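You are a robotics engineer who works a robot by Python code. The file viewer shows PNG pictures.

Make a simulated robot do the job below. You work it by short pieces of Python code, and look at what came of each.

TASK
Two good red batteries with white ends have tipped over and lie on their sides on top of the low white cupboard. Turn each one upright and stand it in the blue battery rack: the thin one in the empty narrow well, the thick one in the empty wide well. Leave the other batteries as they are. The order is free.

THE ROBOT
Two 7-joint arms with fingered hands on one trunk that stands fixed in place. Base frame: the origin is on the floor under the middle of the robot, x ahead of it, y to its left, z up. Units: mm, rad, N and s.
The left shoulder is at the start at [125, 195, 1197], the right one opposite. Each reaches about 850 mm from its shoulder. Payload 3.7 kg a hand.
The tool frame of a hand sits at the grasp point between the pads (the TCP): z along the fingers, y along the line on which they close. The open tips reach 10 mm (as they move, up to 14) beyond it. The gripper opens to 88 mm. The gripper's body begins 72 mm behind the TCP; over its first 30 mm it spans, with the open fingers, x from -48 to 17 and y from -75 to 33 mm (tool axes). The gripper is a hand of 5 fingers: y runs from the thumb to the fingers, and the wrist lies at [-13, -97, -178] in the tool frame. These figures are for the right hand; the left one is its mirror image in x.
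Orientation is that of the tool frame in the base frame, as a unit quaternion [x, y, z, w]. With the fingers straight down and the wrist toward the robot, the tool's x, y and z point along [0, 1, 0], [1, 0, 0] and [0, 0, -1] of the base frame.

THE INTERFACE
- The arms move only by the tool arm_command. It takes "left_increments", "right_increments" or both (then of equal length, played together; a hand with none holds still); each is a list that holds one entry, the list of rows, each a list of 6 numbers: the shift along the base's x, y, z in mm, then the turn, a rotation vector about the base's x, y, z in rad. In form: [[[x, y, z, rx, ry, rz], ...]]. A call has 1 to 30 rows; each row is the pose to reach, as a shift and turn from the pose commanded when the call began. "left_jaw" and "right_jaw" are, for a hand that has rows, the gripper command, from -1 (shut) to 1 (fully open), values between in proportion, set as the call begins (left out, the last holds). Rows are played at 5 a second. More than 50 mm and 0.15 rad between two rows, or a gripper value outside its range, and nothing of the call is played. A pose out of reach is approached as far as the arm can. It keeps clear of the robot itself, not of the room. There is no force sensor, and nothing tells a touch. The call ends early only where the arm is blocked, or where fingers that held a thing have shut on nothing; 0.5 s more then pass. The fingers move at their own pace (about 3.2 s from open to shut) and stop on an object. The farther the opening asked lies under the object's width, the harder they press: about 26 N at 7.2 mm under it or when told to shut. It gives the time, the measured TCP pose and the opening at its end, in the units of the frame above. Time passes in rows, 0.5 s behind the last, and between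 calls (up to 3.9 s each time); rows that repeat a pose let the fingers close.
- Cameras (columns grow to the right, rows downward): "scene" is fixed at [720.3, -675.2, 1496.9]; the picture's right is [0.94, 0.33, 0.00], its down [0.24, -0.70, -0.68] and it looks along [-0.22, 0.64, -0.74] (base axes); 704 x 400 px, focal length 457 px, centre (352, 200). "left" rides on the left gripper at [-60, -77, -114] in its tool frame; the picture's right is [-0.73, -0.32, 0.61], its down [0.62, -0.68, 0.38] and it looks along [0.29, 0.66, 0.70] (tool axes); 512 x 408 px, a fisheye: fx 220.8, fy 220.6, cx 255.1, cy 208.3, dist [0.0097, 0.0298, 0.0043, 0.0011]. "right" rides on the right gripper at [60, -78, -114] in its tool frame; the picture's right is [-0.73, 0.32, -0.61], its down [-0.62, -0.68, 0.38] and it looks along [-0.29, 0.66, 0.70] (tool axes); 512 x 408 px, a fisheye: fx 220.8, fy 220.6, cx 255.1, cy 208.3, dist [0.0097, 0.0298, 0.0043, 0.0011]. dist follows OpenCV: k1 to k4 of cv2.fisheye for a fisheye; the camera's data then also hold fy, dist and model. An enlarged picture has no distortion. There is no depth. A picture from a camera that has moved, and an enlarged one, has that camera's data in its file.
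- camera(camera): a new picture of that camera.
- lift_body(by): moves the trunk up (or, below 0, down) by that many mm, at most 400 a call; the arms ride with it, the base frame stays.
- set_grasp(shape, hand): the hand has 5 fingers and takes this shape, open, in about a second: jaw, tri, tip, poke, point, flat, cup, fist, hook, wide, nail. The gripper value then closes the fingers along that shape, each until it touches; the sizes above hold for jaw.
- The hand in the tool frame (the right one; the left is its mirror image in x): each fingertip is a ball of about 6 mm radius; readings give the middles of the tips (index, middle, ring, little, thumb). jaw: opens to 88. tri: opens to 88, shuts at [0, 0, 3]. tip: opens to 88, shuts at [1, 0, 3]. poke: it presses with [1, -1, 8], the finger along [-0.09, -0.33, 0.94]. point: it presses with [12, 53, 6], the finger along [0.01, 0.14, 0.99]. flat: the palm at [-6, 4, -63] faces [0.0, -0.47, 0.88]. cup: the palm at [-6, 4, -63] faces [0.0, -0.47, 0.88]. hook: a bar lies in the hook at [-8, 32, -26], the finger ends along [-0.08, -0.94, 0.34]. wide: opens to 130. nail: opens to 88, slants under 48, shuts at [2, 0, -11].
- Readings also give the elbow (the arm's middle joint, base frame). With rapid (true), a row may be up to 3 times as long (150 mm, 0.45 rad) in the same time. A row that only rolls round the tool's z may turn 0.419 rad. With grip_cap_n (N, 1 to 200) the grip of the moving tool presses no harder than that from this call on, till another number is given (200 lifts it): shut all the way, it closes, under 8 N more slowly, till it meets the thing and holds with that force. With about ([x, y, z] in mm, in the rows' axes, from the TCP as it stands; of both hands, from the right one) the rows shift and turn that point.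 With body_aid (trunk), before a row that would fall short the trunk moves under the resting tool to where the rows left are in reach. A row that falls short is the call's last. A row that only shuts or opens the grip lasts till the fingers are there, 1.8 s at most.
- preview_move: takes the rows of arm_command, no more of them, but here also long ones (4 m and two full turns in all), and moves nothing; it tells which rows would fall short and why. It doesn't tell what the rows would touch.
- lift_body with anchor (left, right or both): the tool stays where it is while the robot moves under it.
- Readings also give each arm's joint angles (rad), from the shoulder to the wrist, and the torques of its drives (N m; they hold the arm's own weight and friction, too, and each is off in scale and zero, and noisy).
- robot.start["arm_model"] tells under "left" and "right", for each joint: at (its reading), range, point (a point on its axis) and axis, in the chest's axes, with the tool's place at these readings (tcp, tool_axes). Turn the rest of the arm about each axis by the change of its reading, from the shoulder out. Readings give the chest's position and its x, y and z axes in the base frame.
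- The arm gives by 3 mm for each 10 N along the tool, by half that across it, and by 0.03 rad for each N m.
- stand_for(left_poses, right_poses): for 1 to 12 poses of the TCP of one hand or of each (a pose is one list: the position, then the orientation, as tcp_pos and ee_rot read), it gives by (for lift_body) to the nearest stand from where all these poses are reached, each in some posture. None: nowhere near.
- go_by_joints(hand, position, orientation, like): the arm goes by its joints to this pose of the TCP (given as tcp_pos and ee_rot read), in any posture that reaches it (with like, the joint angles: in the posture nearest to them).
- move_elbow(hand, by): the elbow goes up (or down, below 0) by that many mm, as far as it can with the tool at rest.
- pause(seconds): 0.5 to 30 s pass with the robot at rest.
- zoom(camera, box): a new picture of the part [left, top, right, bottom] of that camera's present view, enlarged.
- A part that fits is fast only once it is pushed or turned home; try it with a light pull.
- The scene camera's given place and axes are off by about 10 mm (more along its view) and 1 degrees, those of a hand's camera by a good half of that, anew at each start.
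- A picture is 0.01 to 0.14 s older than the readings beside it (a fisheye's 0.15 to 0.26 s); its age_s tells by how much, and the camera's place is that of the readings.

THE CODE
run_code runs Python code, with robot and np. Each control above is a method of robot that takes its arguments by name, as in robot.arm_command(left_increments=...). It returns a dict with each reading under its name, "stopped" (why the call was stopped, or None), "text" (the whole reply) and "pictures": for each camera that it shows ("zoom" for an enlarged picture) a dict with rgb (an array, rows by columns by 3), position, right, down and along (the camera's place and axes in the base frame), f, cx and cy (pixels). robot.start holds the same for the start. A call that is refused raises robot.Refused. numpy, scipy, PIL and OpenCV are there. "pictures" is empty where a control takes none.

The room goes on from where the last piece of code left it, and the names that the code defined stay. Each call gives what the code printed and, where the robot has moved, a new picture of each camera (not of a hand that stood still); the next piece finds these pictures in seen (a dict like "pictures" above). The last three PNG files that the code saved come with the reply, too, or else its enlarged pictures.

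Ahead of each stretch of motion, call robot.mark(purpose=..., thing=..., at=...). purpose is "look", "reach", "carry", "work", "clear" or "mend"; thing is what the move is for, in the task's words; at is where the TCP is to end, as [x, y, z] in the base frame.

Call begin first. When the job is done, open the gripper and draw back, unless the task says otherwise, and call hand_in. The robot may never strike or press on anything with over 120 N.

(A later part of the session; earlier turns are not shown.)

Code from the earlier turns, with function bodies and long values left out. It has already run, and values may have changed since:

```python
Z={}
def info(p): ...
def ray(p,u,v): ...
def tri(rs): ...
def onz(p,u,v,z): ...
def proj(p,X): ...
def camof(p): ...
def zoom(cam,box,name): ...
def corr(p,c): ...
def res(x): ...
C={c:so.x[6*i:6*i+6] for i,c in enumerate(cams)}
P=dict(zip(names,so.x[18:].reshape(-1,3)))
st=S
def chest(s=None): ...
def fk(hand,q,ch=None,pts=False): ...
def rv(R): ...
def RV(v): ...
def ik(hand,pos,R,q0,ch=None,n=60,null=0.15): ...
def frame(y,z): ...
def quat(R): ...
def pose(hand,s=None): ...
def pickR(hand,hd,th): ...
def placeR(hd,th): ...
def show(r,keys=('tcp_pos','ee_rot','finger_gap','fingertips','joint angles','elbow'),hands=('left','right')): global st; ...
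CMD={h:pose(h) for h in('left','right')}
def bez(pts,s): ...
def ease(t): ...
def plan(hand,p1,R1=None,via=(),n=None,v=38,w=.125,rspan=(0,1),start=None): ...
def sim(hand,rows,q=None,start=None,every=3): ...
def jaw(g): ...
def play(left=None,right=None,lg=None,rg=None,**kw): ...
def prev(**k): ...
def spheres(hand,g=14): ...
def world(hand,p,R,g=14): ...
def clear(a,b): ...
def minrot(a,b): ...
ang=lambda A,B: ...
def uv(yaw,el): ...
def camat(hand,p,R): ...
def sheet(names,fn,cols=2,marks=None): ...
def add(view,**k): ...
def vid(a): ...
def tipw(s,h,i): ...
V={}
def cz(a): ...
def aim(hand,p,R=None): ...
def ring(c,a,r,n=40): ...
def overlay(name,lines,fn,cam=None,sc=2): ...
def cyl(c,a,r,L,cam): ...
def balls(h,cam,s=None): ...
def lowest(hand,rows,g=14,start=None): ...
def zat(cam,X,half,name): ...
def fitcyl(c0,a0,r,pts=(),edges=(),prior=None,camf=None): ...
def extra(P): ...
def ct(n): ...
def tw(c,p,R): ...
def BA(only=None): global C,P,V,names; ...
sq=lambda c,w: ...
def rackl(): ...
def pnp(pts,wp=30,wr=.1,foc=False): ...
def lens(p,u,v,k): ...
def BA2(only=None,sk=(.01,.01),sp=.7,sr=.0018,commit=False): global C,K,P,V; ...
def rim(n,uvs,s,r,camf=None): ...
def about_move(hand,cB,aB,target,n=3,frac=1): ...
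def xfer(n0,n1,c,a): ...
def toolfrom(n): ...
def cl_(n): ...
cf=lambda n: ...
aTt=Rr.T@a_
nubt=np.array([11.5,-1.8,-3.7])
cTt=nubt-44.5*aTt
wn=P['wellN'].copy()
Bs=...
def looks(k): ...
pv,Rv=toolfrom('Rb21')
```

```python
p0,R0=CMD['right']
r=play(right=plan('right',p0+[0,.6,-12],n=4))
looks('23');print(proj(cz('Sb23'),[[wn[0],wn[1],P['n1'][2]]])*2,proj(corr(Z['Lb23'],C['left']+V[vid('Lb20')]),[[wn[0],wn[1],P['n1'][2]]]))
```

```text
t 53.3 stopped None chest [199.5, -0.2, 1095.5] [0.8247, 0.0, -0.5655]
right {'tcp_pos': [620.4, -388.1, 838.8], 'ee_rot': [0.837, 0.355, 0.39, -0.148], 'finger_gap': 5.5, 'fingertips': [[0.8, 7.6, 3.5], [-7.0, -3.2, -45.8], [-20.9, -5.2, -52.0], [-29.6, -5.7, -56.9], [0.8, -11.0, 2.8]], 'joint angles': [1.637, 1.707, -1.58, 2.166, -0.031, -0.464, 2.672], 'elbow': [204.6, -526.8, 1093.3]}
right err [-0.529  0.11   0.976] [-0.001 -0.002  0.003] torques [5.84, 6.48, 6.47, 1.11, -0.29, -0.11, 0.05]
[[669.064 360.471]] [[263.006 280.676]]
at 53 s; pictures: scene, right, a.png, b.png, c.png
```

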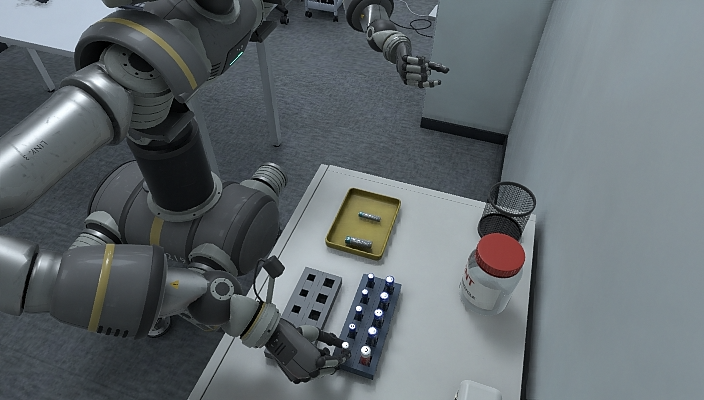

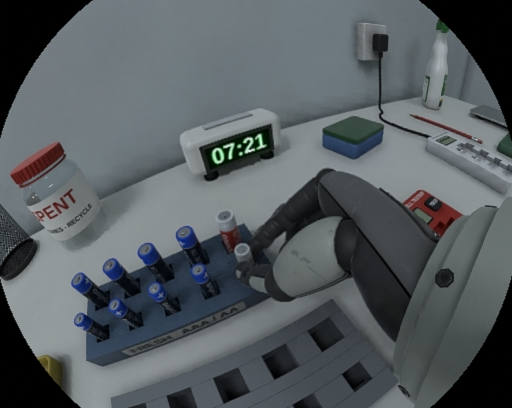

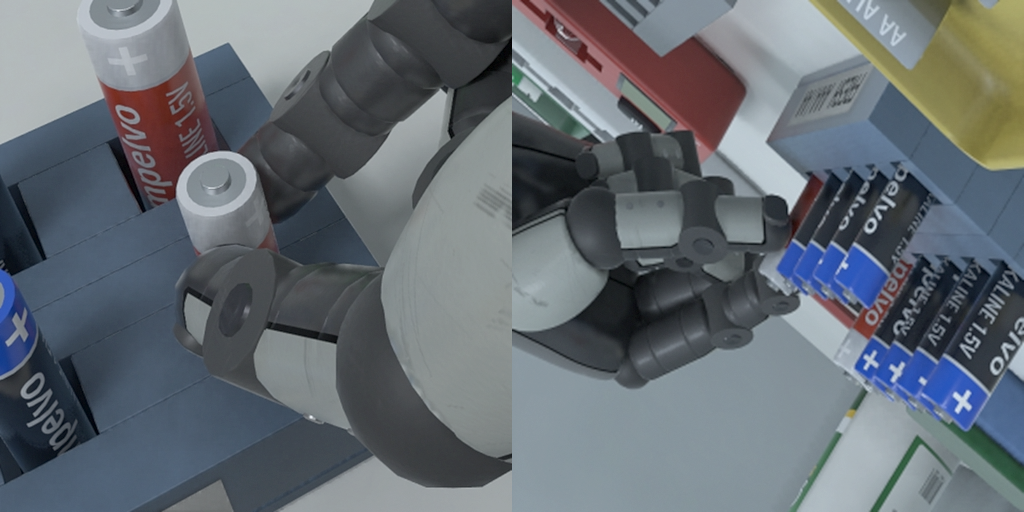

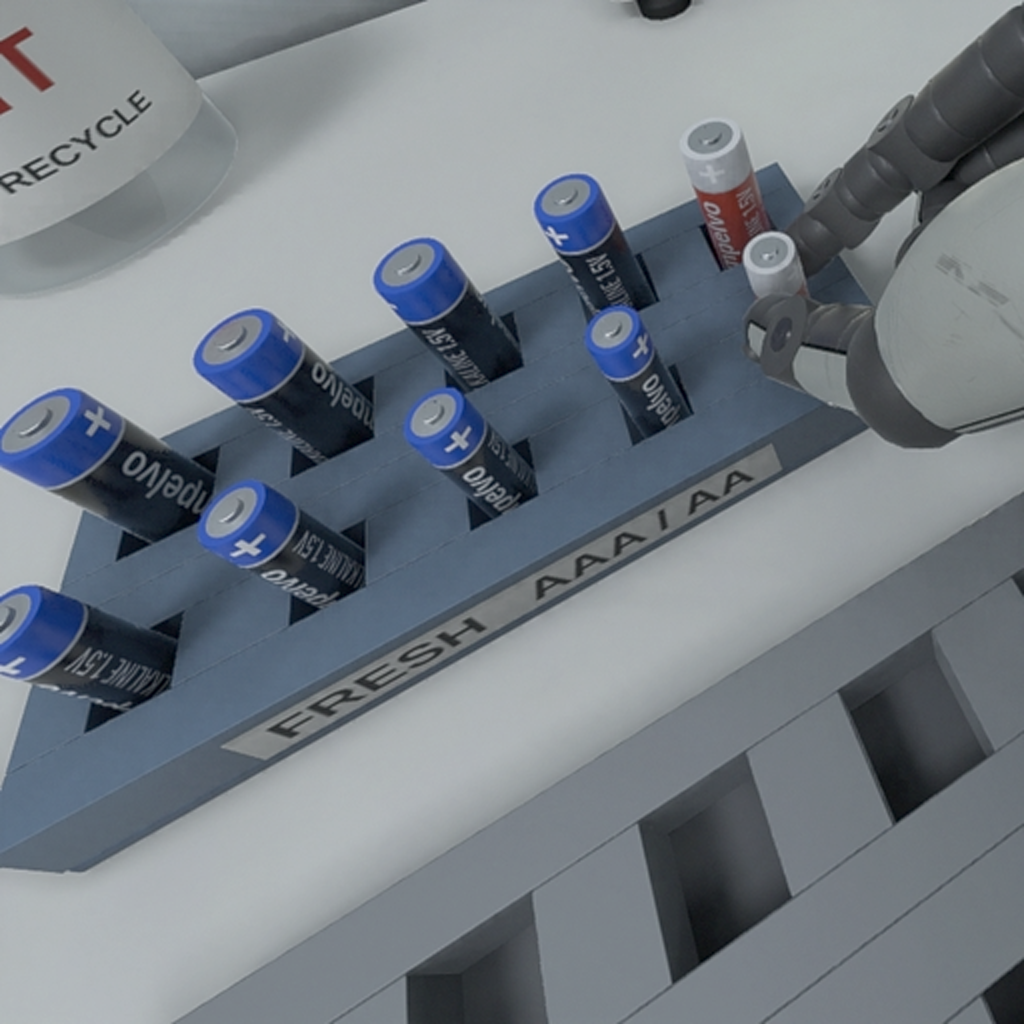

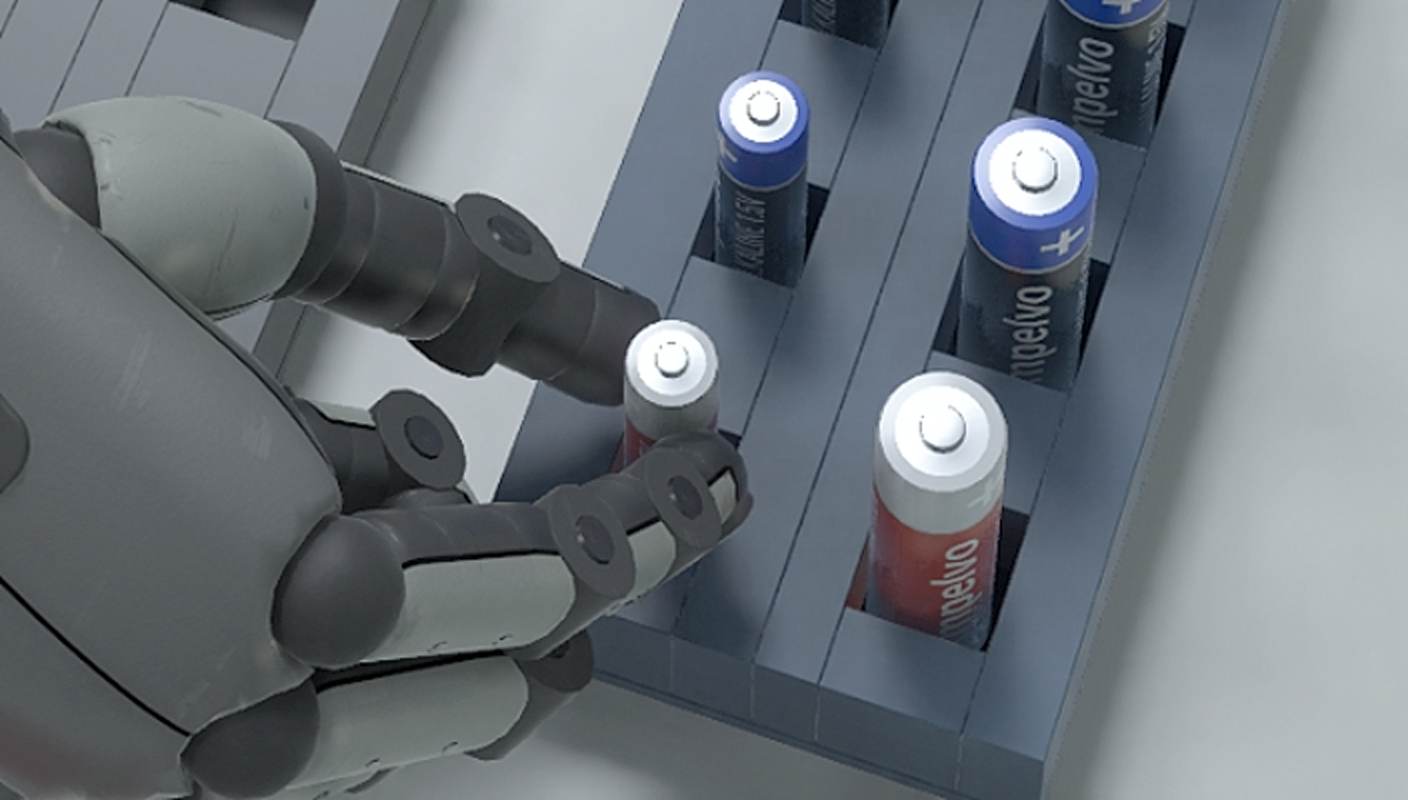

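```python
p0,R0=CMD['right'];pe=p0+[-20,-45,125]
rowsR=plan('right',pe,None,via=[p0+[-28,-28,50]],n=8);sim('right',rowsR,every=7)
print([int(clear(world('right',p0+r[:3],R0,16+3*(i+2)),Bs).min()) for i,r in enumerate(rowsR)])
robot.mark(purpose='clear',thing='thin red battery',at=pe.tolist())
r=play(right=[[0,0,0,0,0,0]],rg=20)
assert st['right_finger_gap']>16
r=play(right=rowsR,rg=70)
zoom('scene',[320,265,420,385],'Send');zat('right',[P['n1'],P['w1'],P['wellN'],P['wellW']],50,'Rend')
for n in('Send','Rend'):overlay(n,rackl()[:1]+[ring(np.r_[wn[:2],P['n1'][2]],[0,0,1],1.9),ring(np.r_[P['wellW'][:2],P['w1'][2]],[0,0,1],2.6)],n+'.png')
```

```text
0 [ 617.1   -392.167  845.12 ] [ 1.648  1.731 -1.578  2.178 -0.001 -0.455  2.645] 0.0 0.33 [ 195. -529. 1096.]
7 [ 600.929 -433.21   962.824] [ 1.413  1.998 -1.099  2.204  0.767 -0.295  2.092] 0.0 0.31 [ 143. -509. 1172.]
[18, 27, 42, 60, 80, 99, 115, 125]
t 54.8 stopped None chest [199.5, -0.2, 1095.5] [0.8247, 0.0, -0.5656]
right {'tcp_pos': [620.3, -388.1, 838.5], 'ee_rot': [0.837, 0.355, 0.39, -0.148], 'finger_gap': 22.3, 'fingertips': [[0.5, 15.7, 3.3], [-6.8, -3.4, -40.2], [-19.8, -5.9, -46.6], [-29.9, -6.7, -52.8], [0.4, -16.8, 2.2]], 'joint angles': [1.637, 1.707, -1.58, 2.166, -0.031, -0.464, 2.672], 'elbow': [204.6, -526.8, 1093.3]}
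right err [-0.629  0.11   0.676] [-0.001 -0.002  0.003] torques [5.98, 6.74, 6.74, 1.04, -0.24, -0.01, -0.04]
t 56.9 stopped None chest [199.7, -0.2, 1094.2] [0.8256, 0.0, -0.5642]
right {'tcp_pos': [600.5, -432.7, 962.1], 'ee_rot': [0.837, 0.353, 0.39, -0.149], 'finger_gap': 69.4, 'fingertips': [[0.2, 41.3, 3.4], [-6.8, -3.4, -40.2], [-21.2, -5.8, -45.3], [-31.4, -7.4, -52.0], [-0.3, -42.6, 1.9]], 'joint angles': [1.309, 2.021, -1.038, 2.199, 0.651, -0.255, 2.234], 'elbow': [146.1, -507.6, 1182.2]}
right err [-0.429  0.51  -0.724] [ 0.002 -0.001  0.001] torques [3.96, 10.86, 7.27, -0.72, -0.03, 0.28, 0.0]
at 57 s; pictures: scene, right, Send.png, Rend.png
```

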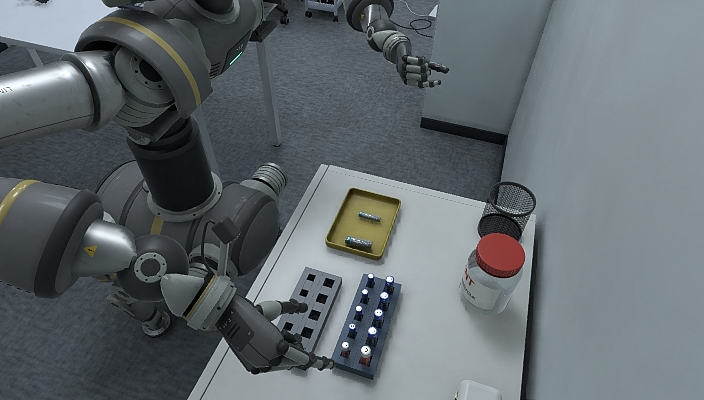

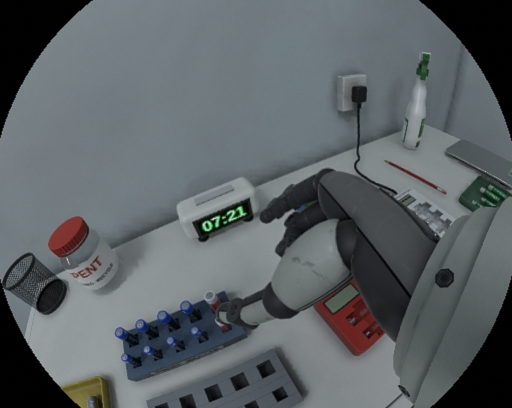

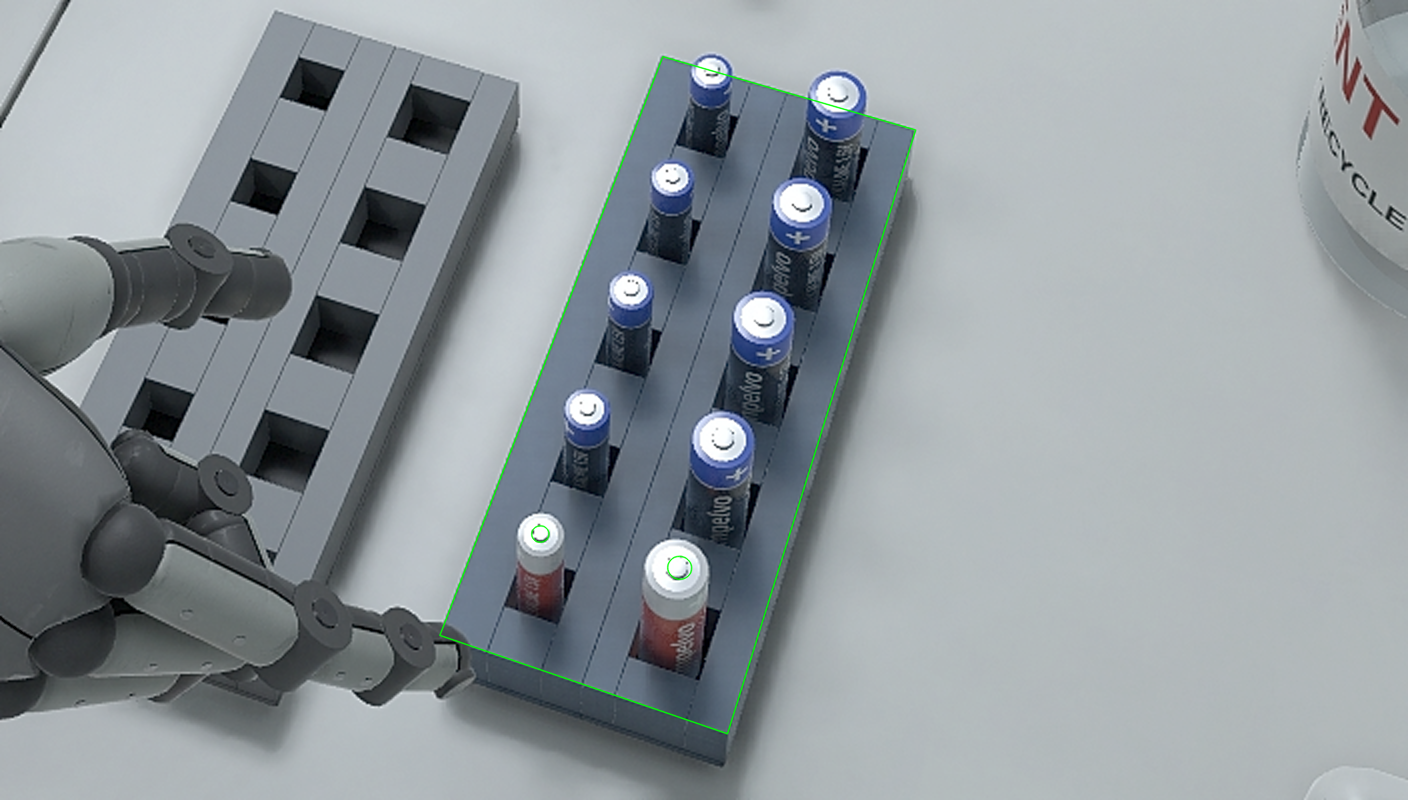

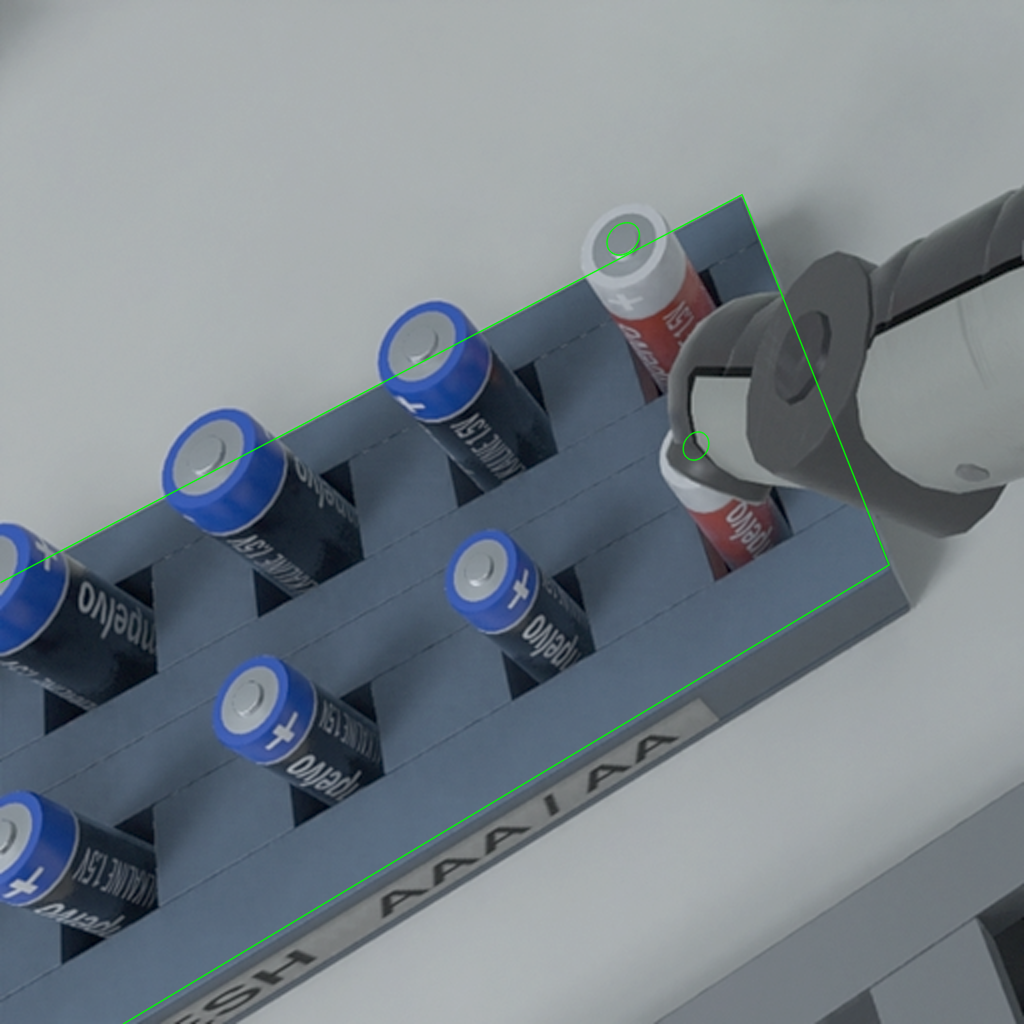

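Request:
hand_in()

```text
Handed in.
```

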